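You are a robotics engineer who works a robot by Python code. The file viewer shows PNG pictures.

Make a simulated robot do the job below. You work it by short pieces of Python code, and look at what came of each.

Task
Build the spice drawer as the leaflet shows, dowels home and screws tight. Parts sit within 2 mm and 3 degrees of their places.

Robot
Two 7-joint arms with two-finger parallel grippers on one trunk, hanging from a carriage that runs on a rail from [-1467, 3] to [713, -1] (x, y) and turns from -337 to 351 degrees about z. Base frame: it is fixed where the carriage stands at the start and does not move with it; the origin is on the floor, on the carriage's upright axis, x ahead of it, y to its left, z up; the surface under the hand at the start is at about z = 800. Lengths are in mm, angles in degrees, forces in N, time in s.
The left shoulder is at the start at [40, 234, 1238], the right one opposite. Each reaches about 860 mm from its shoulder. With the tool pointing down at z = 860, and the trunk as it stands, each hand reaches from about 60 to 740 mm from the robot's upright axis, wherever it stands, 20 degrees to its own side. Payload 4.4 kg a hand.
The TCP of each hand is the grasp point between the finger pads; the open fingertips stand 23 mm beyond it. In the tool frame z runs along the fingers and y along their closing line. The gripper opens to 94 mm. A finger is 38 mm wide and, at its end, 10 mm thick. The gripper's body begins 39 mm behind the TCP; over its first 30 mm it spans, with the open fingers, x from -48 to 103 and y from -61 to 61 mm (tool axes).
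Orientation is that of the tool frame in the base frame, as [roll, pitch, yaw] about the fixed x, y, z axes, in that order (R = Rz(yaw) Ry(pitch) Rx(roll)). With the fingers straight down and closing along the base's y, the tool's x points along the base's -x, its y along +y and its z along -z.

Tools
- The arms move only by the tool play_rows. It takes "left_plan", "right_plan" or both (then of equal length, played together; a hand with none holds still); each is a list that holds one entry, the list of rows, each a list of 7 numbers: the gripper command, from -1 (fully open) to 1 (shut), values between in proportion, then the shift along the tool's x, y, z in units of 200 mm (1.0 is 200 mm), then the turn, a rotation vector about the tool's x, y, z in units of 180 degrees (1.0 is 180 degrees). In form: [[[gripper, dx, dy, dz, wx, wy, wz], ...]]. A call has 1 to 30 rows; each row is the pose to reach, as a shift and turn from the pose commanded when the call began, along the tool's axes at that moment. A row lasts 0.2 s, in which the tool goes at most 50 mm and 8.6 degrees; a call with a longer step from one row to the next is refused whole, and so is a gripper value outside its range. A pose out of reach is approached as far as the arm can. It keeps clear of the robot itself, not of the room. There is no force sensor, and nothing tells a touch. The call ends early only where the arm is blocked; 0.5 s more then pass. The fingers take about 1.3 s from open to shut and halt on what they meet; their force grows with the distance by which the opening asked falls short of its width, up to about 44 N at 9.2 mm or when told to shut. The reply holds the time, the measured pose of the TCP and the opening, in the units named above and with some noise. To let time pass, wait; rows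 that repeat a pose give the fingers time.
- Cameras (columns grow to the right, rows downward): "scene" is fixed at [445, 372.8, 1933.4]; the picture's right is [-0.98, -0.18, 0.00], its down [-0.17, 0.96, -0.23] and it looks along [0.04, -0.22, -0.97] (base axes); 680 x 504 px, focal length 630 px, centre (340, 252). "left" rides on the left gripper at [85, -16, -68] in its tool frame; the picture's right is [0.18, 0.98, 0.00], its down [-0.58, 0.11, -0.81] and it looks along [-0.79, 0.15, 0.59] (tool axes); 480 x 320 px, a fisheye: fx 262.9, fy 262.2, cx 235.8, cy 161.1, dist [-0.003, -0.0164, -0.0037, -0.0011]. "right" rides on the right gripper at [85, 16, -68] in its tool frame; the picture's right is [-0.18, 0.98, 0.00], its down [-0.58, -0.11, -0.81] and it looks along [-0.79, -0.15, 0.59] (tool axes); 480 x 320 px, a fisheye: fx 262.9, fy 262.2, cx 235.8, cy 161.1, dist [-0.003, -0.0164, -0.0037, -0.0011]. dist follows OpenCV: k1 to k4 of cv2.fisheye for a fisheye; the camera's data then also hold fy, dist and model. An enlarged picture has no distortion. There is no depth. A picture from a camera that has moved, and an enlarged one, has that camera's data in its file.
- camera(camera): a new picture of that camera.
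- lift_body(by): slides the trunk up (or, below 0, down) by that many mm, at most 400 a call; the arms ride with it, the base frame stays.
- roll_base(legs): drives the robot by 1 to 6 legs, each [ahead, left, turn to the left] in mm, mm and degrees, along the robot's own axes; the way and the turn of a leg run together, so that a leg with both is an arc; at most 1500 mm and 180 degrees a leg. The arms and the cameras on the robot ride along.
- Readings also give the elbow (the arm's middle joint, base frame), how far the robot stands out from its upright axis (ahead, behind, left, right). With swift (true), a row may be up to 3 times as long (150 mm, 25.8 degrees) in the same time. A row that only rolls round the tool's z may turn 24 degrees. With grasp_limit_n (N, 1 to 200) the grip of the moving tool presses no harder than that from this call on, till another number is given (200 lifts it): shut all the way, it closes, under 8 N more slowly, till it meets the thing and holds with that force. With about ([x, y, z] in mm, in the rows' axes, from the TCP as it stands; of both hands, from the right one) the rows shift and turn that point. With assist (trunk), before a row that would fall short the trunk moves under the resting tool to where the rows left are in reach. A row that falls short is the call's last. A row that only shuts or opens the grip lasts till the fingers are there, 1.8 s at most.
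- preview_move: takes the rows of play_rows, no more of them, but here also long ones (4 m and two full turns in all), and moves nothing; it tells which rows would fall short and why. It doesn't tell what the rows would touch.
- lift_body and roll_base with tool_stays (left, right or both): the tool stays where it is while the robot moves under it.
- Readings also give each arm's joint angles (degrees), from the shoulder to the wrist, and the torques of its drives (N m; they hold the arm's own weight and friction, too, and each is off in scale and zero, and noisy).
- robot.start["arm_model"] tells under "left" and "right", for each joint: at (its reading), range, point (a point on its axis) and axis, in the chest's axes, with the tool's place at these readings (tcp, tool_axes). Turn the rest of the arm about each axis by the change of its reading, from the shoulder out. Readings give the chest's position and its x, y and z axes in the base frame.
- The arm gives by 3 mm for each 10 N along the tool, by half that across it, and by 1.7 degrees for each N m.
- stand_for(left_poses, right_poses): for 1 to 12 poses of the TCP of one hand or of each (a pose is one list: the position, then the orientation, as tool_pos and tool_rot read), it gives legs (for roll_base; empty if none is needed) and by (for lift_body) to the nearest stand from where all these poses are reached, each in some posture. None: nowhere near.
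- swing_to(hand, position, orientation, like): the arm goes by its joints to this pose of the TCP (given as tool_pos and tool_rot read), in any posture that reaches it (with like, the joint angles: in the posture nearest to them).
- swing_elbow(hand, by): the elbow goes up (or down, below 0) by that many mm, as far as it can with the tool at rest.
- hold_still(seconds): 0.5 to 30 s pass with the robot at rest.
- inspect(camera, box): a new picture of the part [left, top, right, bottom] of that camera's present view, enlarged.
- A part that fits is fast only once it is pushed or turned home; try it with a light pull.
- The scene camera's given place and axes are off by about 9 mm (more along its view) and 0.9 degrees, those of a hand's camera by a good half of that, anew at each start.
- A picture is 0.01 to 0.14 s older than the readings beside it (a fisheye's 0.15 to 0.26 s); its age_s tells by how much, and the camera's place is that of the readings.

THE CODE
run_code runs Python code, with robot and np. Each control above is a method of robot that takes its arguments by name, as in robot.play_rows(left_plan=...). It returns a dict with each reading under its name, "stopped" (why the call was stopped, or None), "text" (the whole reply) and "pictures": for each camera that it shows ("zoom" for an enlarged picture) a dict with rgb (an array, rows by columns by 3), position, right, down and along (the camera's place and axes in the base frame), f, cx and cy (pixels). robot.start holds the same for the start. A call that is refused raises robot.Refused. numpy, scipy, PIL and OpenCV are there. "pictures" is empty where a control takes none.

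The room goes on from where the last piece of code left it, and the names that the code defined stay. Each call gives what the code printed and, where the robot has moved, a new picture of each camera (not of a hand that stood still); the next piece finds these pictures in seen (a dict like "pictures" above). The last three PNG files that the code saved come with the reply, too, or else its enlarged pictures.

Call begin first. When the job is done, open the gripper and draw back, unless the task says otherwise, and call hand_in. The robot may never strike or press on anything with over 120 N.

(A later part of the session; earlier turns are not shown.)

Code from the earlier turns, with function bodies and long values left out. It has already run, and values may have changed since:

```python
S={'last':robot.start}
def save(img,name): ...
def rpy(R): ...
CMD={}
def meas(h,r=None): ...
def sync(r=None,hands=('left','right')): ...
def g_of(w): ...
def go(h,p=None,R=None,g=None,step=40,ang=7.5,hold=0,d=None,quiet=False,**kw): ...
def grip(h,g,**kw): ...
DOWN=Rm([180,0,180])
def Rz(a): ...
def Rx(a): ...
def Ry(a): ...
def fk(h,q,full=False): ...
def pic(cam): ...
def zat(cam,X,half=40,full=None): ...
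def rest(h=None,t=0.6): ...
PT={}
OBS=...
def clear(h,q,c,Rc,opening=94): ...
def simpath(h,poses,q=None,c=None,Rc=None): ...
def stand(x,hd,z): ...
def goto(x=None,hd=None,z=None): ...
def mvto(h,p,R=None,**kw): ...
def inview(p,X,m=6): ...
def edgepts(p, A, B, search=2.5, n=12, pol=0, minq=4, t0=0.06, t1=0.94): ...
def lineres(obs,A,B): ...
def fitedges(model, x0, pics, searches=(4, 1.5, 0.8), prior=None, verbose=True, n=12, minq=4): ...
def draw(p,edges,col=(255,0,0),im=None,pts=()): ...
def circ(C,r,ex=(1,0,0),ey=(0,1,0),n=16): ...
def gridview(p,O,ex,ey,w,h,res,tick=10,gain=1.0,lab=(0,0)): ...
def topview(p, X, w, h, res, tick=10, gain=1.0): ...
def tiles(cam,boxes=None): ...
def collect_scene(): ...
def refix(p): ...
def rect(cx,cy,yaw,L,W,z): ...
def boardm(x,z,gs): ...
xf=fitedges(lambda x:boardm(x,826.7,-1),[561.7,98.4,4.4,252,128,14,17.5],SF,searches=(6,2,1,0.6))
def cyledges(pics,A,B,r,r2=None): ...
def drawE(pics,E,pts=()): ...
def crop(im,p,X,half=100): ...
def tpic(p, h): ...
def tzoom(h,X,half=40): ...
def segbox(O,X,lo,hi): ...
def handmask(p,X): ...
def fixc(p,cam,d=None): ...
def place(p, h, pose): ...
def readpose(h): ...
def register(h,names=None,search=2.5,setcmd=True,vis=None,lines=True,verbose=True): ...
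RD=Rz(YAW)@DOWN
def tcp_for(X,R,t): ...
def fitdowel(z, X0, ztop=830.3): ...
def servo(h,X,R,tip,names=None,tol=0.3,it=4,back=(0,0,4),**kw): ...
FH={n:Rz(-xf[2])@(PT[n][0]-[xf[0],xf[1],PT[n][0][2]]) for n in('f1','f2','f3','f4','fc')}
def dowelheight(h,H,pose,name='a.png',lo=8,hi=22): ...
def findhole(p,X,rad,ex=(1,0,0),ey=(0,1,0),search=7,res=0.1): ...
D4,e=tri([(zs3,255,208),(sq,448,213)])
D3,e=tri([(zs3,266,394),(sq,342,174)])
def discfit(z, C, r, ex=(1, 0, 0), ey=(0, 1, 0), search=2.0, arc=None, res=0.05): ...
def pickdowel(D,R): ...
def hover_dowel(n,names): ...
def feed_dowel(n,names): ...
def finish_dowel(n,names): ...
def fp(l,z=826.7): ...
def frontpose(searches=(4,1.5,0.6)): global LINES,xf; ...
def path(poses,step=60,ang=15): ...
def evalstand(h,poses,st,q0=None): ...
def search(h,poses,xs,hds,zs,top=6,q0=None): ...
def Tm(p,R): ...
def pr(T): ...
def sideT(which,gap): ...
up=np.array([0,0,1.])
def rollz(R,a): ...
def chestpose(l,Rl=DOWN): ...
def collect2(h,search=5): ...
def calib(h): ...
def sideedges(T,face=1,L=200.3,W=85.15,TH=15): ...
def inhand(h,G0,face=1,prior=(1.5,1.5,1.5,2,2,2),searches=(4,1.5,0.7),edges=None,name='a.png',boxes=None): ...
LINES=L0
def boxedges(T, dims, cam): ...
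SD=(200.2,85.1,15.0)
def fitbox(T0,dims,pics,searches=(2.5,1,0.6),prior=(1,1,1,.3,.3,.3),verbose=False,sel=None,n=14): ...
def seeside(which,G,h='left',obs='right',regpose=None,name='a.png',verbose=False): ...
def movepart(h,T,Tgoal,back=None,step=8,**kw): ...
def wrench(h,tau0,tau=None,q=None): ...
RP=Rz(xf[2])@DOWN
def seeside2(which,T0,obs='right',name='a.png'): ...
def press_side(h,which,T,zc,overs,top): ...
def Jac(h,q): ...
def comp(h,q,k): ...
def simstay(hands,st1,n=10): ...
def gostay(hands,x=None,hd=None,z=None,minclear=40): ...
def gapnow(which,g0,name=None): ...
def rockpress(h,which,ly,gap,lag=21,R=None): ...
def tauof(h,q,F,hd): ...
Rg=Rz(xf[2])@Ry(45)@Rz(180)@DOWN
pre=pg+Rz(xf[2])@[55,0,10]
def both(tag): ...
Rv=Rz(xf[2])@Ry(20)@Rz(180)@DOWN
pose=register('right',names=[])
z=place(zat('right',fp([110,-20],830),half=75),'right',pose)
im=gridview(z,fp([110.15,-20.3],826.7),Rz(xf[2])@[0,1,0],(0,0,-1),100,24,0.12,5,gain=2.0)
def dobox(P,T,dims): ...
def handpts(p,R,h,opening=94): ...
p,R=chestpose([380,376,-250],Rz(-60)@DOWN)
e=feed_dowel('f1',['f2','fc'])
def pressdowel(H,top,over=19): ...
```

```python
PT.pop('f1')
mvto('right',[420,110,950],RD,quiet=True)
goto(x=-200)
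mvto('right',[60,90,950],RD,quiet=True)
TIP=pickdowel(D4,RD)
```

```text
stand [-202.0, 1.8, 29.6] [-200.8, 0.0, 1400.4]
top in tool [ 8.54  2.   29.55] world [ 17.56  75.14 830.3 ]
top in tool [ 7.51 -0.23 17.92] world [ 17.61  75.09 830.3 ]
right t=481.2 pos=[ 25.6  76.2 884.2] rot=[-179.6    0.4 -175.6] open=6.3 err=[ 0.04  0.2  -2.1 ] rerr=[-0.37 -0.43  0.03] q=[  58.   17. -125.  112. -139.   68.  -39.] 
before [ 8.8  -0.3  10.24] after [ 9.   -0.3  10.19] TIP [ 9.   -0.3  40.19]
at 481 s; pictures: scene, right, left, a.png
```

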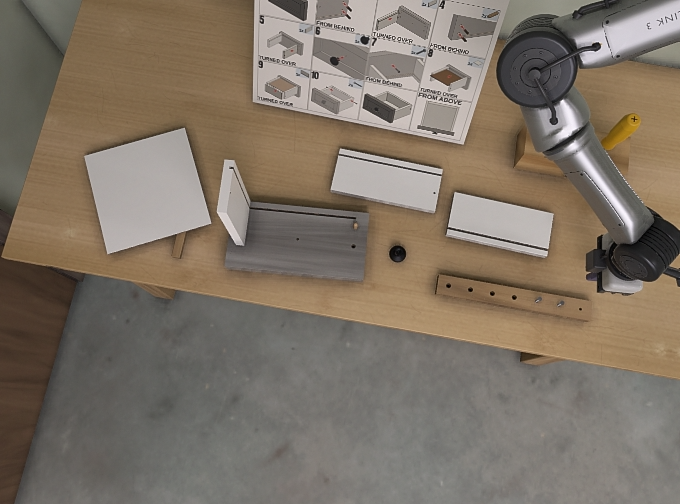

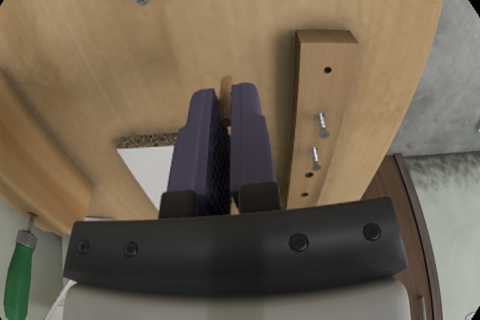

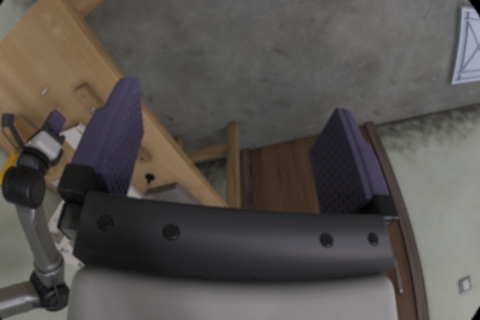

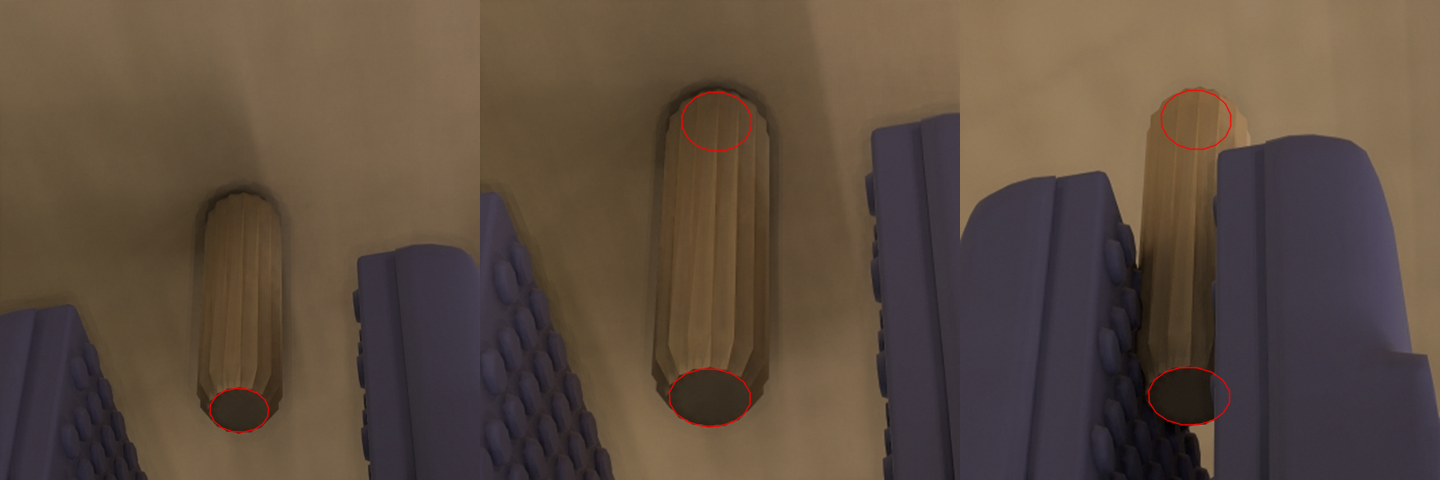

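```python
TIP=np.array([9.3,-0.3,39.9])
mvto('right',[200,110,950],RD,quiet=True)
goto(x=-10); frontpose()
hover_dowel('f2',['fc'])
e=feed_dowel('f2',['fc'])
if e[2]<-8: finish_dowel('f2',['fc'])
```

```text
stand [-12.1, -1.5, 30.0] [-10.3, 0.8, 1402.7]
fit [557.88  98.18   4.54] n [13, 6, 14, 8, 15] med [0.02, 0.06, 0.01, 0.02, 0.01]
reg ['f2'] 46 pos [465.02  93.59 881.6 ] rpy [-179.71    0.07 -175.54] corr [-0.43  0.15  0.57] sd [0.09 0.18 0.1 ] vs cmd [ 0.45 -0.69  0.  ]
servo err [1.26 0.35 0.4 ] rot [ 0.3  -0.03  0.08]
servo err [-0.06  0.13 -0.27] rot [-0.13 -0.08  0.11]
cmd -1.8 true [ 0.18  0.23 -0.7 ]
cmd -5 true [-0.13 -0.28 -2.86]
cmd -10 true [-0.38 -0.32 -7.63]
cmd -15 true [  0.13  -0.24 -11.03]
cmd -20 true [ -1.38  -0.3  -14.17]
fit [559.77  98.68   4.25] n [9, 6, 15, 8, 12] med [0.03, 0.03, 0.02, 0.03, 0.01]
reg ['fc'] 42 pos [465.    95.33 877.92] rpy [-179.78    0.12 -175.97] corr [-0.05 -0.1  -0.64] sd [0.07 0.14 0.1 ] vs cmd [0.61 1.09 0.92]
stands out 19.29999999999996
TEXT: ['stopped in row 10 (right hand): the arm was blocked; the commanded pose is now the measured one']
STOP stopped in row 10 (right hand): the arm was blocked; the commanded pose is now the measured one
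right t=506.1 pos=[455.7 100.3 868.1] rot=[-179.6   -0.7 -175.4] open=0.0 err=[-1.18  2.01 19.4 ] rerr=[-0.45  0.67  0.23] q=[  68.   24. -122.   84. -110.   50.  -82.] STOPPED stopped in row 10 (right hand): the arm was blocked; the commanded pose is now the measured one
Traceback (most recent call last):
  File "code73", line 10, in pressdowel
    go('right',tcp_for(H+[0,0,18-over],RD,T),RD,step=3,quiet=True); rest(t=0.7)
    ~~^^^^^^^^^^^^^^^^^^^^^^^^^^^^^^^^^^^^^^^^^^^^^^^^^^^^^^^^^^^^
  File "code4", line 38, in go
    return play(h,ps,g,quiet=quiet,**kw)
  File "code23", line 40, in play
    return _play(h,poses,g,quiet,**kw)
  File "code14", line 11, in play
    print('STOP',r['stopped']); CMD[h]=(np.array(ch[-1][0],float),ch[-1][1]); show(h); sync(hands=(h,)); raise RuntimeError('stopped')
                                                                                                         ^^^^^^^^^^^^^^^^^^^^^^^^^^^^^
RuntimeError: stopped
at 506 s; pictures: scene, right, left, b.png, a.png
```

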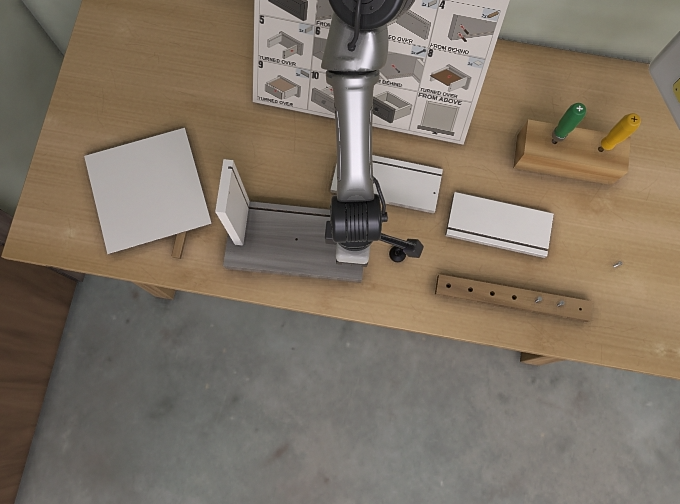

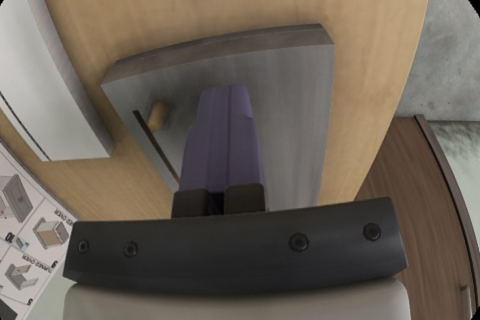

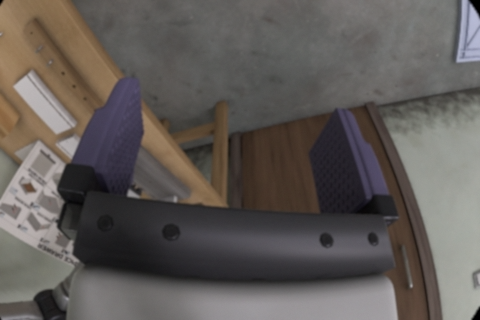

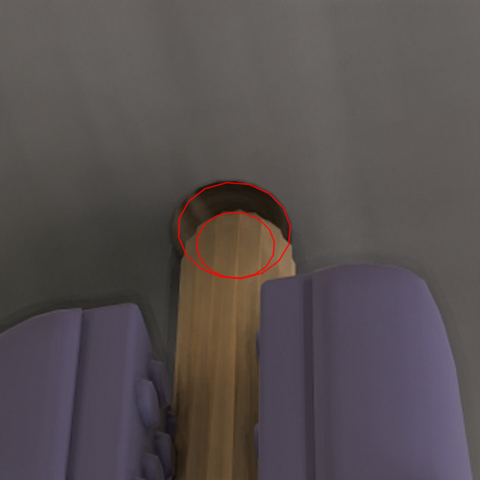

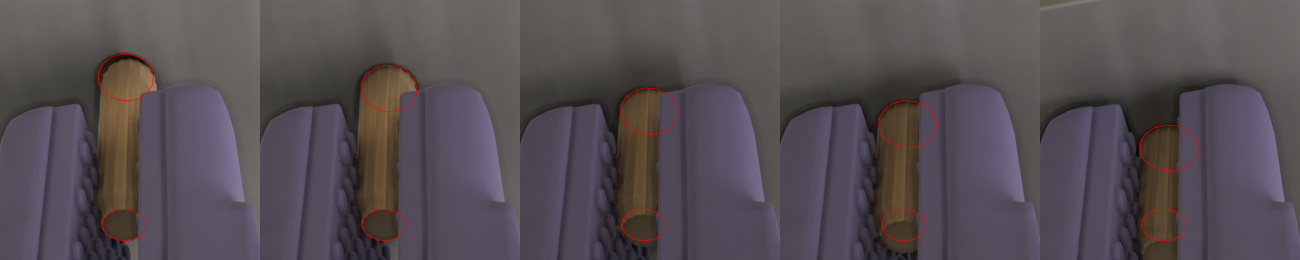

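```python
H=PT['f2'][0]
go('right',d=[0,0,10],step=8,quiet=True); go('right',tcp_for(H+[0,0,8],RD,[8,0,41]),RD,g=g_of(30),step=15,quiet=True); rest(t=0.8)
frontpose(); H=PT['f2'][0]; pose=register('right',names=['fc']); print('stands out',dowelheight('right',H,pose)[0]); PT.pop('f2')
mvto('right',[420,60,1000],RD,g=-1,quiet=True)
TB=Tm([415.2,-49.8,807.7],Rz(-1.88))
RpB=Rz(-1.88)@Ry(-45)@Rz(180)@DOWN
ppB=TB[:3,3]+TB[:3,:3]@[-40,0,0]; ppB[2]=800.2+1.5+29.7
GB=np.linalg.inv(Tm(ppB,RpB))@TB
tB=pr(sideT('B',22)@np.linalg.inv(GB)); tB0=pr(sideT('B',0)@np.linalg.inv(GB)); print(ppB,tB[0],rpy(tB[1]))
P=[(ppB+60*up,RpB),(ppB,RpB),(ppB+140*up,RpB),(np.array([450,40,1060.]),Rz(0)@Rz(180)@DOWN),(tB[0]+60*up,tB[1]),tB,tB0]
OBSA=OBS.pop('sideA')
o=search('left',P,[0,100,200,300],[-10,10,30],[1300,1400],top=10)
OBS['sideA']=OBSA
for r_ in o[:5]:
    c,Rc=stand(*r_[0]); print(r_[0],clear('left',r_[5],c,Rc)['sideA'],c+Rc@fk('left',r_[5],True)[2][3])
```

```text
fit [559.83  98.65   4.29] n [10, 6, 15, 7, 12] med [0.02, 0.06, 0.01, 0.07, 0.01]
reg ['fc'] 39 pos [464.78  94.36 874.24] rpy [ 179.68   -0.01 -175.39] corr [ 0.19 -0.24 -0.71] sd [0.07 0.14 0.1 ] vs cmd [-0.39 -0.55 -1.46]
stands out 17.899999999999963
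[375.22 -48.49 831.4 ] [482.62  72.5  988.7 ] [180.    45.     4.29]
((0, -10, 1400), np.float64(17.7), 18, 88, array([  53.,   12., -120.,   98.,    4.,  -89.,  -56.]), array([  62.,   26.,  -96.,   65.,  110.,  -91., -129.]), 17)
((100, 10, 1400), np.float64(13.1), 13, 88, array([  46.,   -2., -126.,   97.,   -2.,  -91.,  -63.]), array([  56.,    9.,  -91.,   70.,   98.,  -98., -124.]), 16)
((0, -10, 1300), np.float64(9.6), 10, 88, array([  64.,   13., -119.,  114.,   14.,  -98.,  -54.]), array([  69.,   32.,  -92.,   80.,  114.,  -96., -119.]), 16)
((0, 10, 1400), np.float64(8.4), 8, 88, array([  52.,   -2., -120.,   87.,    3.,  -78.,  -68.]), array([  62.,   -9.,  -95.,   27.,  101., -103., -148.]), 16)
((100, 10, 1300), np.float64(4.3), 4, 88, array([  58.,   -5., -124.,  114.,   10., -102.,  -60.]), array([  61.,   13.,  -84.,   83.,  103., -105., -112.]), 15)
((0, 10, 1300), np.float64(3.9), 4, 88, array([  82.,  -17., -138.,  104.,   29.,  -79.,  -41.]), array([  81.,   -2., -117.,   53.,  132.,  -95., -138.]), 19)
((100, -10, 1400), np.float64(3.8), 4, 88, array([  47.,    7., -125.,  104.,    1., -101.,  -49.]), array([  56.,   34.,  -93.,   89.,  104.,  -84., -115.]), 16)
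((100, 30, 1400), np.float64(3.4), 3, 88, array([  44.,  -10., -127.,   92.,   -5.,  -80.,  -75.]), array([  55.,  -18.,  -94.,   42.,   90., -106., -140.]), 16)
((200, 10, 1400), np.float64(1.3), 1, 88, array([  39.,   -4., -132.,  103.,   -7., -103.,  -58.]), array([  46.,   17.,  -86.,   92.,   90.,  -98., -110.]), 16)
((100, -10, 1300), np.float64(1.0), 1, 88, array([  58.,    5., -124.,  120.,   13., -113.,  -46.]), array([  75.,   37., -106.,  102.,  118.,  -79., -110.]), 16)
(0, -10, 1400) (19.6924387821811, 34.67628708456249) [ 406.71  302.56 1232.76]
(100, 10, 1400) (25.15889054357764, 39.55066538813277) [ 399.51  316.93 1190.06]
(0, -10, 1300) (24.22928327156893, 37.52241936587353) [ 416.72  337.08 1179.29]
(0, 10, 1400) (23.35245783464309, 33.00505726644431) [ 330.27  203.52 1226.31]
(100, 10, 1300) (22.941977376564907, 34.62584527779019) [ 411.16  345.62 1122.64]
at 511 s; pictures: scene, right, a.png
```

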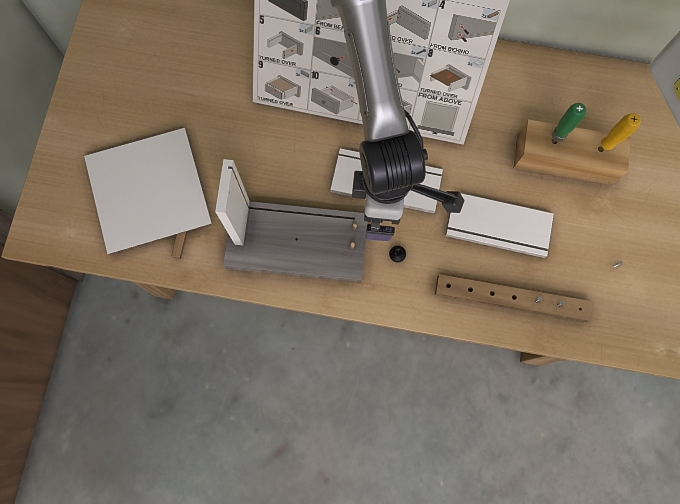

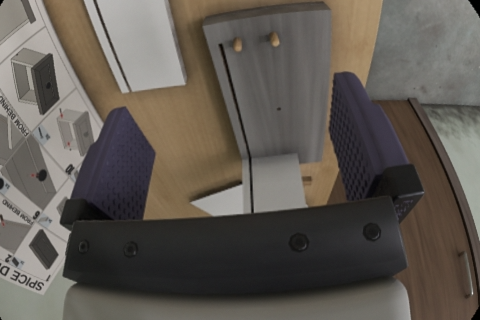

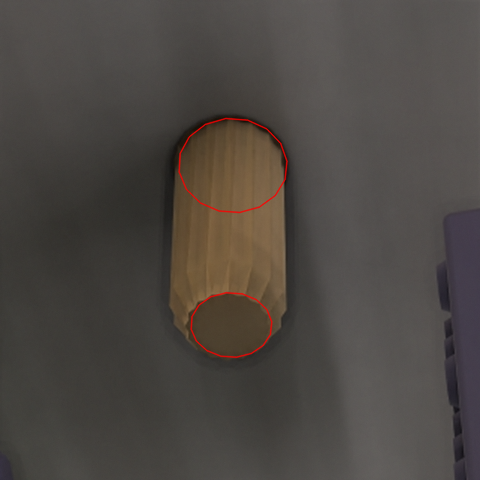

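```python
RgB=Rz(xf[2])@Ry(-45)@DOWN
pgB=fp([-102.65-21,-20.3],905); preB=pgB+Rz(xf[2])@[-55,0,10]
obsB=(np.array([340,30,990.]),Rz(15)@DOWN)
OBSA=OBS.pop('sideA')
PR=[obsB,(preB+[-20,0,40],RgB),(preB,RgB),(pgB,RgB)]
PL=[(tB[0]+60*up,tB[1]),tB,tB0]
res=[]
for x in (0,80,160,240):
    for hd in (5,15,25,35):
        for z in (1330,1400,1470):
            a=evalstand('left',PL,(x,hd,z),q0=[56,9,-91,70,98,-98,-124])
            if not a: continue
            b=evalstand('right',PR,(x,hd,z),q0=[70,15,-120,110,-120,65,-40])
            if b: res.append((min(a[0],b[0]),(x,hd,z),a,b))
OBS['sideA']=OBSA
res.sort(key=lambda t:-t[0])
for r_ in res[:8]: print(r_)
```

```text
(np.float64(9.3), (80, 5, 1330), (np.float64(10.3), 10, 223, array([  66.,   19.,  -83.,   88.,  110., -105., -108.]), array([  60.,   17.,  -86.,   80.,  103., -101., -116.]), 3), (np.float64(9.3), 9, 112, array([  84.,    7., -120.,  126., -114.,   70.,  -65.]), array([  78.,   -8., -138.,  108., -153.,   87.,  -36.]), 12))
(np.float64(6.0), (80, 15, 1330), (np.float64(6.0), 6, 223, array([  67.,    6.,  -84.,   78.,  108., -109., -113.]), array([  62.,    4.,  -89.,   69.,  101., -105., -122.]), 3), (np.float64(8.4), 8, 126, array([  84.,   14., -122.,  132., -118.,   70.,  -56.]), array([  78.,   -1., -139.,  113., -152.,   92.,  -30.]), 11))
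(np.float64(5.3), (80, 25, 1400), (np.float64(6.1), 6, 223, array([  64.,   -9.,  -91.,   58.,  100., -109., -129.]), array([  58.,  -15.,  -96.,   41.,   95., -104., -140.]), 6), (np.float64(5.3), 5, 147, array([  76.,   21., -129.,  129., -131.,   68.,  -48.]), array([  67.,    7., -140.,  106., -159.,   93.,  -26.]), 10))
(np.float64(4.8), (80, 15, 1400), (np.float64(9.7), 10, 223, array([  63.,    4.,  -88.,   71.,  102., -105., -121.]), array([  57.,   -0.,  -92.,   57.,   97., -101., -131.]), 5), (np.float64(4.8), 5, 126, array([  77.,   13., -127.,  124., -126.,   67.,  -57.]), array([  68.,   -0., -140.,  101., -159.,   88.,  -32.]), 11))
(np.float64(4.6), (0, 5, 1330), (np.float64(4.6), 5, 223, array([  70.,   11.,  -83.,   66.,  108., -110., -121.]), array([  64.,    8.,  -86.,   56.,  103., -106., -130.]), 4), (np.float64(9.4), 9, 91, array([  87.,   11., -119.,  117., -107.,   65.,  -80.]), array([  79.,   -2., -134.,  100., -154.,   77.,  -46.]), 14))
(np.float64(4.0), (80, 5, 1400), (np.float64(13.7), 14, 223, array([  61.,   17.,  -86.,   82.,  104., -101., -114.]), array([  56.,   13.,  -89.,   70.,   99.,  -97., -124.]), 4), (np.float64(4.0), 4, 112, array([  77.,    6., -126.,  119., -121.,   66.,  -66.]), array([  68.,   -7., -140.,   97., -160.,   84.,  -38.]), 12))
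(np.float64(3.2), (160, 25, 1470), (np.float64(13.8), 14, 223, array([  55.,   -2.,  -95.,   72.,   96., -101., -122.]), array([  50.,   -7.,  -99.,   55.,   91.,  -97., -134.]), 6), (np.float64(3.2), 3, 147, array([  63.,   11., -133.,  123., -141.,   71.,  -38.]), array([  54.,   -1., -143.,   95., -161.,   95.,  -21.]), 11))
(np.float64(3.1), (160, 15, 1400), (np.float64(14.4), 14, 223, array([  59.,   12.,  -89.,   90.,  102., -101., -109.]), array([  54.,    9.,  -93.,   79.,   96.,  -97., -118.]), 4), (np.float64(3.1), 3, 126, array([  71.,    5., -128.,  129., -131.,   74.,  -44.]), array([  64.,   -8., -144.,  105., -156.,   97.,  -24.]), 10))
at 511 s; pictures: none, as the robot has not moved
```

```python
mvto('right',[470,150,1120],Rz(20)@DOWN,quiet=True)
p,R=chestpose([600,-30,-120]); mvto('right',p,R)
goto(x=80,hd=8,z=1390)
print(S['last']['right_elbow'],S['last']['right_tool_pos'],S['last']['left_tool_pos'],S['last']['left_joint angles'])
mvto('left',[400,250,1060],Rz(-110)@DOWN,quiet=True)
mvto('left',[370,60,990],Rz(-182)@DOWN)
mvto('left',ppB+[0,0,60],RpB); rest(); print(S['last']['left_elbow'])
def sideedges(T,face=1,gs=1,L=200.3,W=85.15,TH=15):
    def X(u,v,w): return T[:3,3]+T[:3,:3]@np.array([u,v,w])
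    w=face*TH/2
    E=[(X(-L/2,-W/2,w),X(L/2,-W/2,w),0),(X(-L/2,W/2,w),X(L/2,W/2,w),0),(X(L/2,-W/2,w),X(L/2,W/2,w),0),(X(-L/2,-W/2,w),X(-L/2,W/2,w),0)]
    if face==1: E+=[(X(-L/2,gs*(W/2-g),w),X(L/2,gs*(W/2-g),w),0) for g in (10.6,14.5)]
    return E
L0=list(LINES); LINES=sideedges(TB,gs=-1)
pose=register('left',names=['sB'])
save(draw(place(pic('left'),'left',pose),LINES),'a.png')
```

```text
right t=513.9 pos=[ 524.6  271.5 1279.5] rot=[ 180.    -0.2 -150.3] open=93.9 err=[ 0.48 -0.42 -1.8 ] rerr=[-0.1   0.17 -0.13] q=[ 101.   13. -102.   74.  -77.   84. -121.] 
stand [73.9, -3.1, 8.1] [76.2, -0.8, 1391.7]
[519.0, -233.4, 1454.7] [674.2, 54.4, 1268.5] [402.8, 427.3, 1142.5] [66.5, 77.6, -79.7, 124.9, 78.6, -82.6, -12.7]
left t=523.8 pos=[371.4  61.4 988.6] rot=[179.9  -0.1  -2. ] open=93.3 err=[ 1.4  1.4 -1.4] rerr=[-0.1 -0.1 -0. ] q=[  63.   20. -106.  118.   55.  -82.  -85.] 
left t=525.5 pos=[375.5 -51.3 891.4] rot=[179.8 -45.2  -1.6] open=93.3 err=[ 0.28 -2.81 -0.  ] rerr=[-0.15 -0.2   0.14] q=[  48.   -1. -124.   98.    0.  -91.  -63.] 
[355.1, 243.8, 1126.5]
reg [] 55 pos [374.91 -50.92 892.14] rpy [179.79 -44.97  -1.6 ] corr [-0.   -0.03 -0.64] sd [0.6  0.15 0.17] vs cmd [-0.31 -2.43  0.74]
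at 526 s; pictures: scene, right, left, a.png
```

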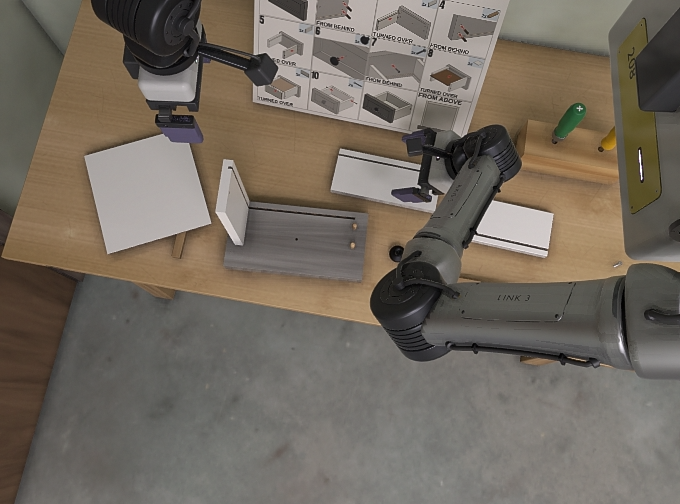

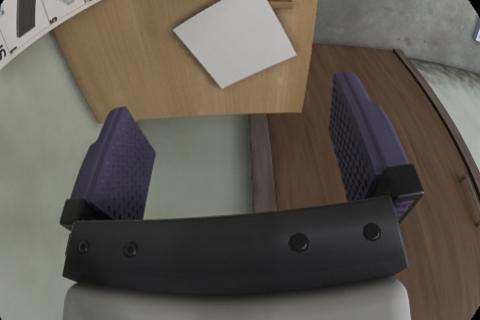

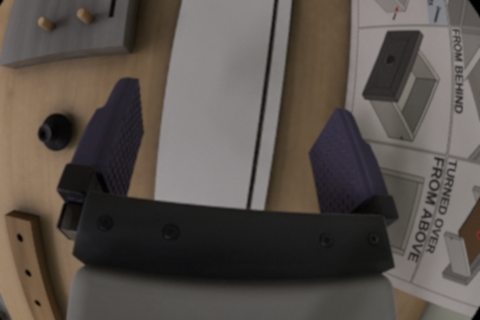

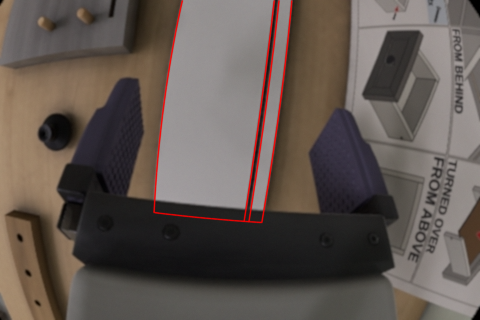

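```python
go('left',ppB+[0,0,20],RpB,step=20,quiet=True); rest(); register('left',names=[])
go('left',ppB,RpB,step=8,quiet=True); rest(); register('left',names=[])
grip('left',1.0); rest()
pose=register('left',names=[],setcmd=False)
GB=np.linalg.inv(Tm(*pose))@TB
go('left',d=[0,0,40],step=10); rest()
eB=lambda G:sideedges(G,gs=-1)
GB=inhand('left',GB,edges=eB)
LINES=L0; PT.pop('sB')
tB=pr(sideT('B',24)@np.linalg.inv(GB))
go('left',ppB+[0,30,150],RpB,step=25,quiet=True)
go('left',[420,180,1060],Rz(180)@DOWN,step=25,ang=6,quiet=True)
go('left',[440,300,1060],tB[1],step=25,ang=6); rest()
GB=inhand('left',GB,edges=eB)
```

```text
reg [] 14 pos [374.15 -47.52 852.92] rpy [-179.63  -44.89   -2.15] corr [-0.02 -1.94  0.29] sd [0.6  0.1  0.25] vs cmd [-1.07  0.97  1.52]
reg [] 38 pos [374.83 -47.87 831.26] rpy [-179.93  -45.08   -2.04] corr [-0.02 -1.07  0.21] sd [0.6  0.08 0.15] vs cmd [-0.39  0.62 -0.14]
left t=530.3 pos=[374.4 -47.  830.5] rot=[-179.9  -45.1   -2. ] open=84.8 err=[-0.43  0.87 -0.76] rerr=[ 0.02 -0.02  0.06] q=[  44.   -3. -127.   86.   -3.  -83.  -60.] 
reg [] 34 pos [374.74 -48.24 831.28] rpy [-179.94  -45.07   -1.98] corr [-0.02 -1.48  0.23] sd [0.6 0.1 0.2] vs cmd [-0.09 -0.37  0.02]
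left t=532.1 pos=[375.  -47.  869.4] rot=[-180.   -45.    -1.9] open=84.8 err=[ 0.17  0.87 -1.86] rerr=[-0.05  0.08  0.09] q=[  47.   -1. -125.   94.   -1.  -88.  -62.] 
fit [-0.33 -0.    0.03  0.25  0.14 -0.06] n [15, 5, 2, 0, 13, 13] med [0.01, 0.0, 0.0, None, 0.03, 0.02]
left t=538.7 pos=[ 441.3  300.8 1057.6] rot=[179.6  44.9   4.6] open=84.8 err=[ 1.3  0.8 -2.4] rerr=[-0.3   0.09  0.39] q=[  74.   43. -103.   94.  110.  -98. -133.] 
fit [ 0.22 -0.01 -0.08  0.48 -0.    0.05] n [15, 4, 2, 0, 13, 13] med [0.0, 0.01, 0.02, None, 0.03, 0.02]
at 539 s; pictures: scene, left, a.png
```

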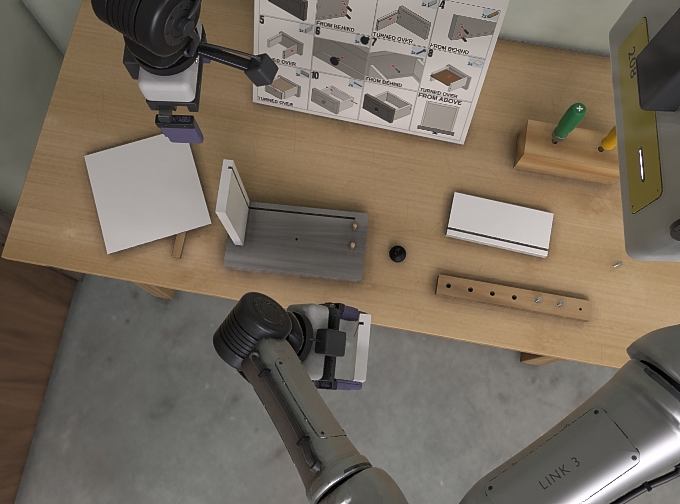

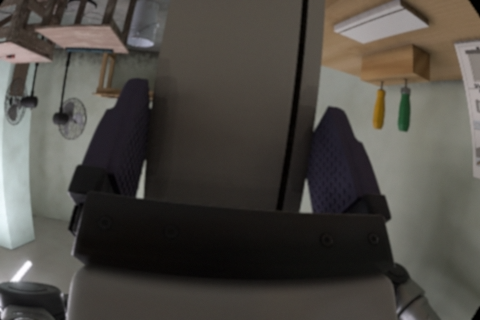

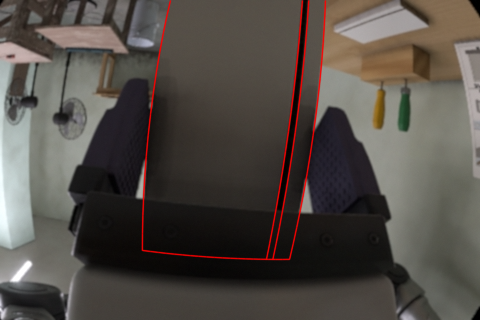

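```python
mvto('right',[500,70,1150],Rz(10)@DOWN,quiet=True)
mvto('right',[330,30,1000],Rz(15)@DOWN); print(S['last']['right_elbow'])
gostay(['left','right'],z=1345)
frontpose()
tB=pr(sideT('B',32)@np.linalg.inv(GB))
mvto('left',tB[0]+[-5,90,50],tB[1],step=25,quiet=True); mvto('left',tB[0]+[0,0,40],tB[1],step=25,quiet=True); mvto('left',tB[0],tB[1],step=12); rest()
T,e=seeside('B',GB,verbose=True)
```

```text
right t=542.6 pos=[ 328.9   31.2 1000.9] rot=[ 179.9    0.3 -165. ] open=93.9 err=[-1.1  1.2  0.9] rerr=[ 0.17 -0.26  0.  ] q=[  78.    8. -124.  124. -122.   69.  -62.] 
[512.1, -203.0, 1294.3]
{'left': (197, np.float64(0.0), 14, array([  78.,   45., -101.,   97.,  113., -101., -130.])), 'right': (116, np.float64(0.0), 16, array([  83.,    9., -120.,  128., -116.,   71.,  -61.]))}
stand [73.9, -3.1, 8.1] [76.2, -0.3, 1347.4] [441.4, 299.2, 1057.8] [329.4, 31.4, 1000.0] [518.6, -205.8, 1281.1] [326.6, 515.5, 1284.6]
fit [559.75  98.65   4.26] n [14, 6, 15, 12, 15] med [0.07, 0.04, 0.05, 0.03, 0.01]
left t=549.2 pos=[481.6  73.6 999.4] rot=[179.8  44.6   5.1] open=84.8 err=[-0.71  0.55  0.27] rerr=[-0.08 -0.2   0.29] q=[  72.   13. -101.   79.  115.  -92. -119.] 
fit [ 0.8  -0.64  0.32 -0.1  -0.09  0.88] n [4, 4, 0, 0, 14, 0, 0, 12, 14, 8, 14, 14, 11, 14, 14, 14] med [0.09, 0.03, None, None, 0.02, None, None, 0.09, 0.03, 0.1, 0.03, 0.04, 0.02, 0.05, 0.06, 0.07]
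holes vs places [ 0.74  0.06 33.73] [ 0.11  0.06 33.66] tilt [-0.09 -0.28  1.  ] vs readings [ 0.8  -0.64  0.32]
at 550 s; pictures: scene, right, left, a.png
```

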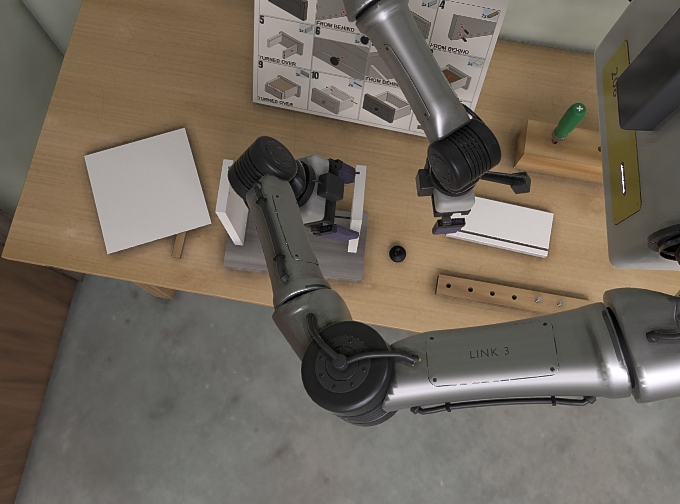

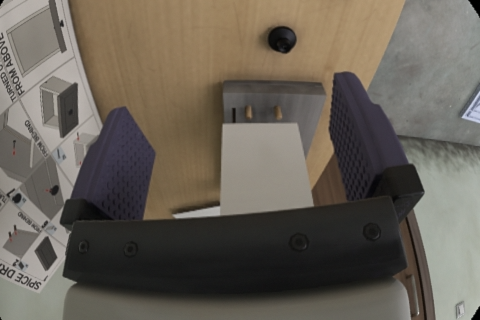

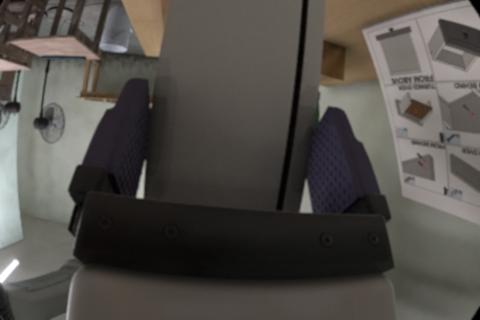

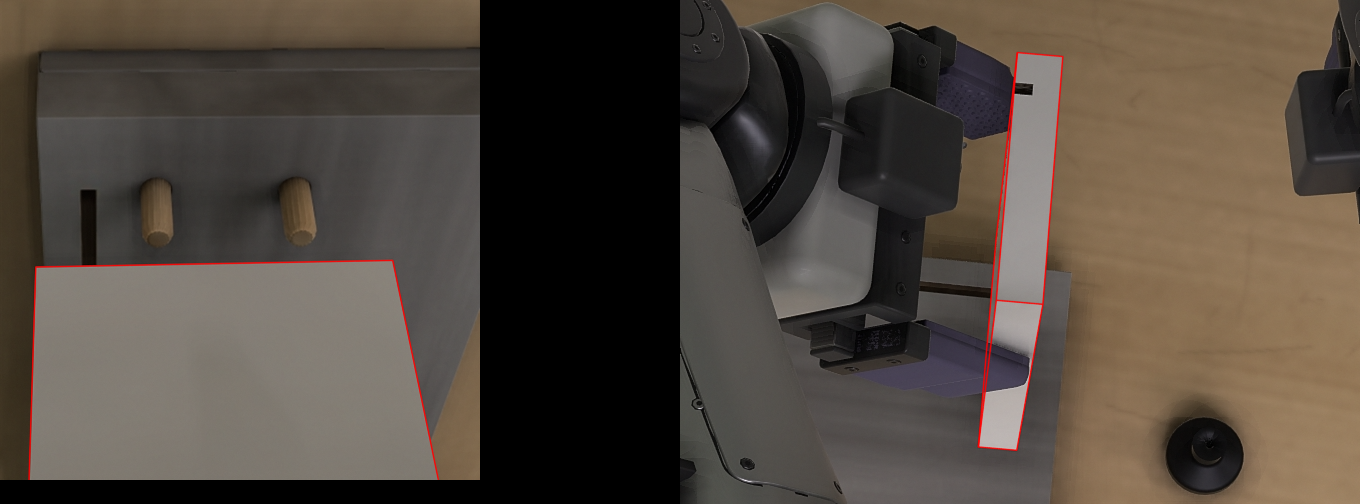

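```python
MARG={'sideA':(12,8),'sideB':(12,8),'table':(25,0.5)}
def guard(h,poses,skip=()):
    q,e,m,j,w=simpath(h,poses); bad=[]
    if e>2: bad.append(f'ik err {e:.1f}')
    for k,(a,b) in w.items():
        ma,mb=MARG.get(k,(25,12))
        if a<ma and k+'!' not in skip: bad.append(f'arm-{k} {a:.0f}')
        if k not in skip and k+'!' not in skip and b<mb: bad.append(f'hand-{k} {b:.0f}')
    if bad: raise RuntimeError(f'GUARD {bad} q={np.round(q)}')
GB=np.linalg.inv(Tm(*readpose('left')))@T
movepart('left',T,sideT('B',21))
T,e=seeside('B',GB)
for k in range(4):
    if np.abs(e[:,:2]).max()<0.55: break
    go('left',d=-Rz(xf[2])@np.r_[e[:,:2].mean(0)*0.8,e[:,2].mean()-19.5-(k%2)],quiet=True); rest(t=0.6); T,e=seeside('B',GB)
z0=CMD['left'][0][2]-e[:,2].mean(); tL=S['last']['left_joint torques']
for gap in (16.5,13):
    go('left',d=np.r_[-(Rz(xf[2])@np.r_[e[:,:2].mean(0)*0.5,0])[:2],z0+gap-CMD['left'][0][2]],step=2,quiet=True); rest(t=0.6); print('cmd gap',gap,wrench('left',tL)[0]); T,e=seeside('B',GB)
if e[:,2].mean()<16 and np.abs(e[:,:2]).max()<0.8:
    for gap in (7,1,-5):
        go('left',d=[0,0,z0+gap-CMD['left'][0][2]],step=2,quiet=True); rest(t=0.6); print('cmd gap',gap,'lag',meas('left')[0]-CMD['left'][0],wrench('left',tL)[0]); T,e=seeside('B',GB)
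        GB=np.linalg.inv(Tm(*readpose('left')))@T
```

```text
holes vs places [-0.19 -1.43 21.42] [-0.18 -1.43 21.31] tilt [-0.19  0.17 -0.01] vs readings [ 0.18  0.76 -0.93]
holes vs places [-0.47 -0.44 18.92] [-0.47 -0.44 18.82] tilt [-0.18  0.18 -0.  ] vs readings [ 0.51  0.16 -0.08]
cmd gap 16.5 [ 0.67  1.04 -0.11]
holes vs places [-0.7  -0.19 16.96] [-0.7  -0.19 16.85] tilt [-0.19  0.18 -0.  ] vs readings [ 0.3   0.92 -1.34]
cmd gap 13 [ 1.51  1.09 -6.11]
holes vs places [ 0.12 -0.06 15.05] [ 0.1  -0.06 15.  ] tilt [-0.11  0.42  0.04] vs readings [-0.3   0.61 -0.75]
cmd gap 7 lag [ 0.28 -0.42  7.12] [  0.15   2.18 -14.34]
holes vs places [ 0.2  -0.05 12.98] [ 0.17 -0.05 12.92] tilt [-0.13  0.56  0.05] vs readings [-0.19  0.55 -0.25]
cmd gap 1 lag [ 0.78 -1.32 10.92] [  5.84  -0.48 -26.99]
holes vs places [ 0.06 -0.06 10.33] [ 0.07 -0.06 10.44] tilt [ 0.12  0.77 -0.01] vs readings [-0.01 -0.55 -0.16]
cmd gap -5 lag [-0.02 -1.42 13.32] [  7.46   0.46 -36.03]
holes vs places [-0.53  0.05  8.73] [-0.42  0.05  8.79] tilt [ 0.05  0.72 -0.18] vs readings [0.45 0.89 0.98]
at 559 s; pictures: scene, left, a.png
```

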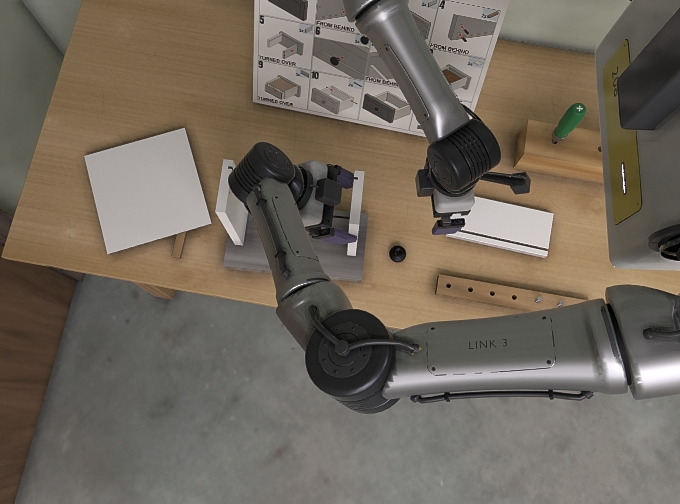

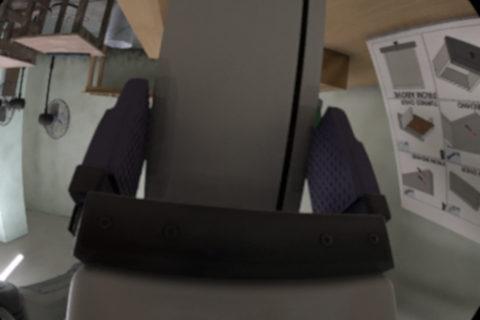

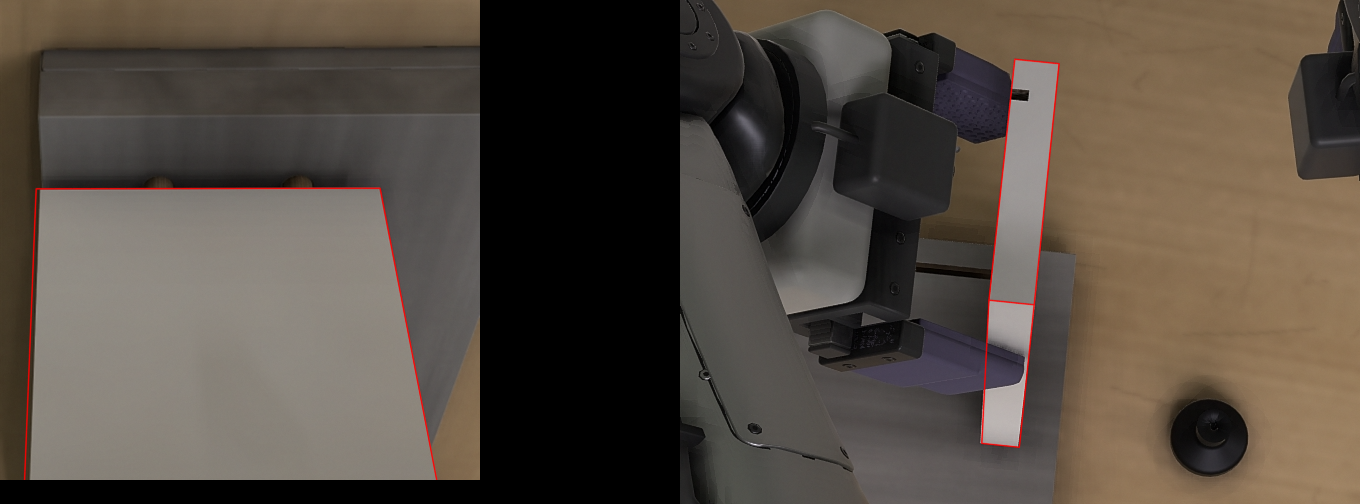

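```python
go('left',d=[0,0,(meas('left')[0]-CMD['left'][0])[2]],step=4,quiet=True); rest(); print(wrench('left',tL)[0])
grip('left',-1,quiet=True); go('left',d=[8,0,25],step=10,quiet=True); go('left',d=[5,0,85],step=20,quiet=True)
RP=Rz(xf[2])@Rz(180)@DOWN
mvto('left',fp([-102.65,-14.8],1026.9+9+23+25),RP,g=1.0); rest()
frontpose(); T,e=seeside2('B',sideT('B',8.7))
pgB=fp([-102.65-21,-20.3],915); preB=pgB+Rz(xf[2])@[-55,0,10]; RgB=Rz(xf[2])@Ry(-45)@DOWN
mvto('right',preB+[-20,0,40],RgB,quiet=True); mvto('right',preB,RgB); rest()
pose=readpose('right'); f=place(pic('right'),'right',pose)
save(draw(f,boxedges(sideT('B',8.7),SD,f['position'])),'a.png')
```

```text
[ 0.62 -0.54  3.3 ]
left t=566.3 pos=[ 457.9   73.3 1082.2] rot=[179.7  -0.1   4.4] open=0.0 err=[-0.58 -2.95 -1.7 ] rerr=[-0.29 -0.12  0.13] q=[  87.   21. -105.  117.   80.  -77.  -86.] 
fit [558.    98.93   4.2 ] n [11, 1, 10, 8, 13] med [0.02, 0.08, 0.01, 0.22, 0.01]
holes vs places [-4.23 -1.49 13.44] [-4.22 -1.5  12.57] tilt [-1.38  0.04 -0.01]
right t=569.6 pos=[382.1  61.8 924.6] rot=[-180.    44.9 -175.4] open=93.9 err=[ 0.78 -3.8  -0.4 ] rerr=[-0.01  0.1   0.4 ] q=[  74.   -7. -137.  115. -154.   98.  -32.]
at 570 s; pictures: scene, right, left, a.png
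```

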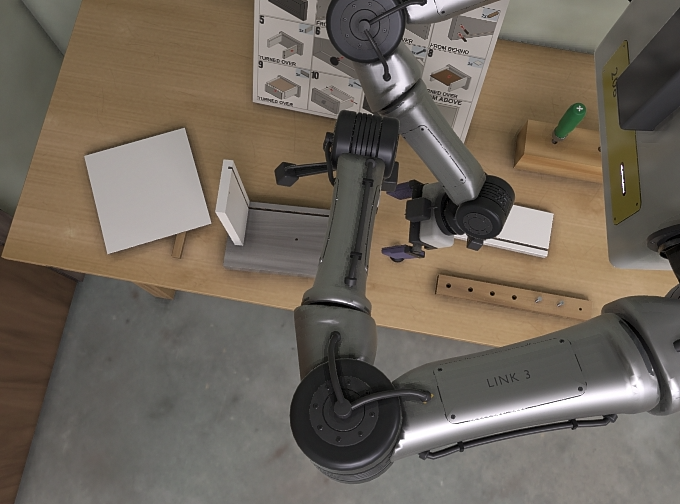

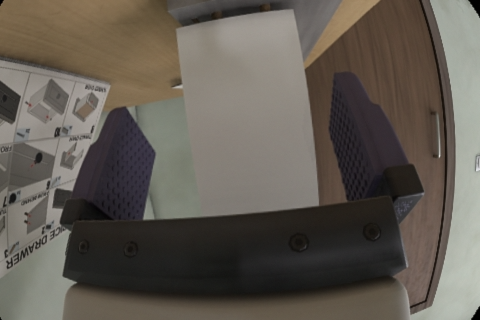

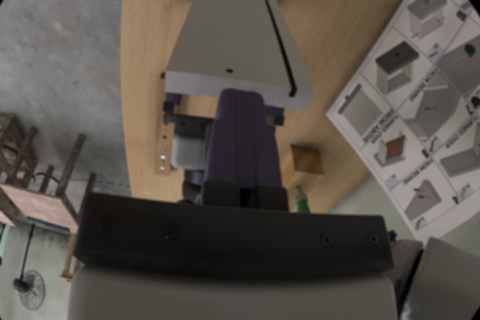

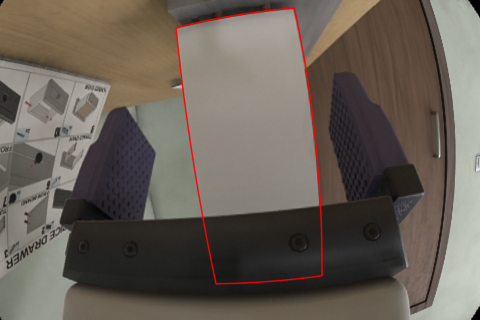

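```python
def setfront(x):
    global xf,LINES
    xf=np.r_[x,xf[3:]]; LINES=boardm(xf,826.7,-1)[:5]
    for n,l in FH.items():
        if n in PT: PT[n][0]=fp(l)
setfront([559.75,98.65,4.26])
pose=readpose('right'); Ts=[place(t,'right',pose) for t in tiles('right')]
Tb=fitbox(sideT('B',8.7),SD,Ts,searches=(4,2,1),prior=(1.5,2,1,.3,.3,.5),verbose=False); print(Tb[:3,3]-sideT('B',8.7)[:3,3])
dy=(Tb[:3,3]-sideT('B',8.7)[:3,3])*[0.5,1,0]
pgB=fp([-102.65-21,-20.3],915)+dy
CMD['right']=pose; go('right',pgB+Rz(xf[2])@[-25,0,0],RgB,step=10,quiet=True); rest(t=0.5); CMD['right']=readpose('right'); print(CMD['right'][0]-pgB)
go('right',pgB,RgB,step=8); grip('right',1.0); rest()
mvto('left',fp([-102.65,-14.8],1026.9+9+23+4),RP,step=8); rest()
sync(); tR=S['last']['right_joint torques']; tL=S['last']['left_joint torques']; zR=meas('right')[0][2]
for ov,dr in ((-2,8),(4,5),(9,4),(13,3)):
    go('left',fp([-103.2,-14.8],1026.9+23-ov),RP,step=3,quiet=True); go('right',d=[0,0,-dr],step=3,quiet=True); F=both((ov,dr))
    if F>80: break
```

```text
[ 0.25 -0.02 -0.05]
[-25.21  -0.03   0.81]
right t=573.8 pos=[436.   69.5 913.7] rot=[-179.9   44.9 -175.9] open=93.9 err=[-2.08  0.3  -1.3 ] rerr=[-0.08  0.09 -0.17] q=[  76.   -4. -137.  109. -154.   89.  -35.] 
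right t=575.1 pos=[435.8  69.7 913.6] rot=[-180.    45.2 -175.9] open=84.7 err=[-2.28  0.5  -1.4 ] rerr=[ 0.01 -0.2  -0.1 ] q=[  76.   -5. -137.  109. -154.   89.  -35.] 
left t=576.9 pos=[ 459.3   78.7 1061.9] rot=[-179.7    0.1    4.3] open=0.0 err=[ 0.82  2.43 -1.  ] rerr=[0.29 0.12 0.03] q=[  86.   21. -106.  116.   78.  -76.  -86.] 
(-2, 8) tip gap 7.6 right dz -1.2 FL [  2.11  -5.67 -13.91] FR [  4.31   5.46 -17.58] sum -31 lags 5.6 6.8
(4, 5) tip gap 4.7 right dz -3.9 FL [  3.16  -6.39 -22.56] FR [  4.47   7.63 -25.65] sum -48 lags 8.7 9.1
(9, 4) tip gap 2.4 right dz -6.0 FL [  3.63  -3.87 -29.62] FR [  4.03   5.96 -29.19] sum -59 lags 11.4 11.0
(13, 3) tip gap 1.6 right dz -7.3 FL [  2.84  -5.04 -34.98] FR [  5.42   7.32 -31.06] sum -66 lags 14.6 12.7
at 586 s; pictures: scene, right, left, 2204_zoom.png, 2205_zoom.png, 2206_zoom.png
```

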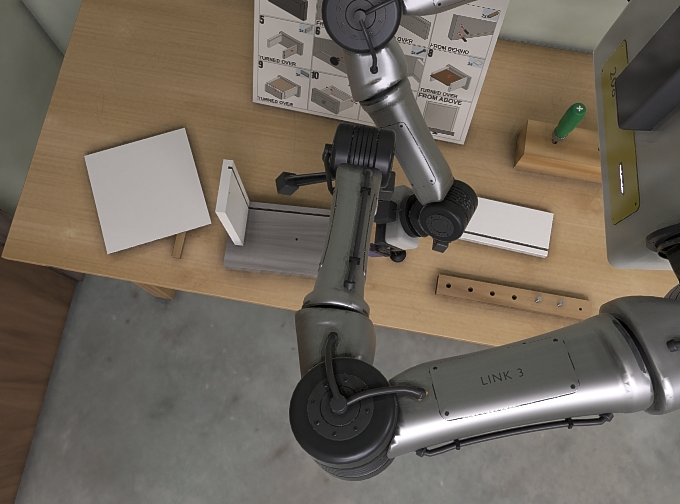

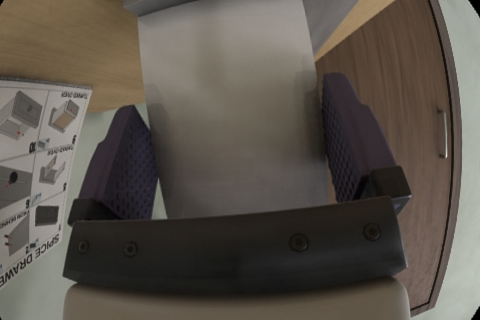

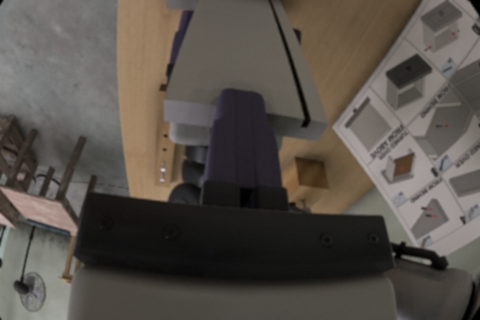

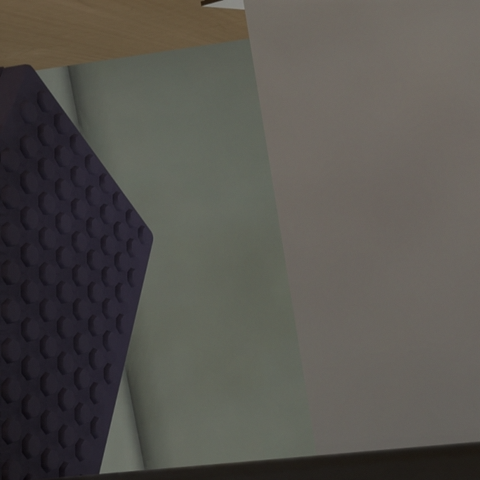

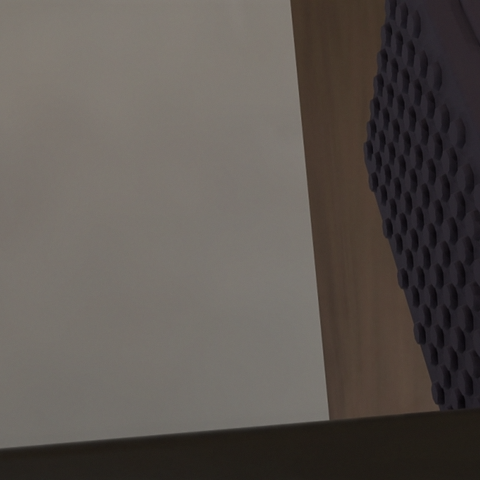

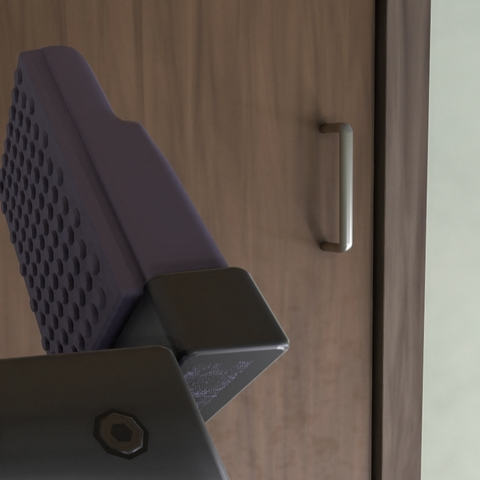

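```python
for ov,dr in ((16,3),(18,2)):
    go('left',fp([-103.2,-14.8],1026.9+23-ov),RP,step=3,quiet=True); go('right',d=[0,0,-dr],step=3,quiet=True); F=both((ov,dr))
    if F>86: break
go('left',d=[0,0,32],step=8,quiet=True)
go('right',d=[0,0,(meas('right')[0]-CMD['right'][0])[2]],step=4,quiet=True); rest(t=0.5)
grip('right',-1,quiet=True); mvto('right',preB+[-20,0,0],RgB,step=12,quiet=True)
Rv=Rz(xf[2])@Ry(-20)@DOWN
mvto('right',fp([-215,-20],895),Rv); rest()
pose=register('right',names=[])
z=place(zat('right',fp([-110,-20],830),half=75),'right',pose)
im=gridview(z,fp([-110.15,-20.3],826.7),Rz(xf[2])@[0,1,0],(0,0,-1),100,24,0.12,5,gain=2.0)
save(im,'a.png'); save(np.clip(z['rgb']*1.6,0,255).astype(np.uint8),'b.png')
```

```text
(16, 3) tip gap -0.1 right dz -9.1 FL [  4.26  -4.78 -39.54] FR [  5.71   8.52 -35.34] sum -75 lags 15.9 13.9
(18, 2) tip gap -0.1 right dz -9.2 FL [  6.09  -9.19 -46.31] FR [  5.44   9.14 -39.66] sum -86 lags 17.9 15.8
right t=596.1 pos=[346.6  62.2 892.5] rot=[-179.9   20.  -175.5] open=94.1 err=[-0.23 -0.53 -2.5 ] rerr=[-0.09 -0.01  0.21] q=[  72.   -2. -132.  114. -142.   79.  -40.] 
reg [] 39 pos [345.19  62.47 893.48] rpy [ 179.99   20.1  -175.57] corr [-0.08  0.05  0.11] sd [0.35 0.26 0.24] vs cmd [-1.64 -0.27 -1.52]
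at 597 s; pictures: scene, right, left, a.png, b.png
```

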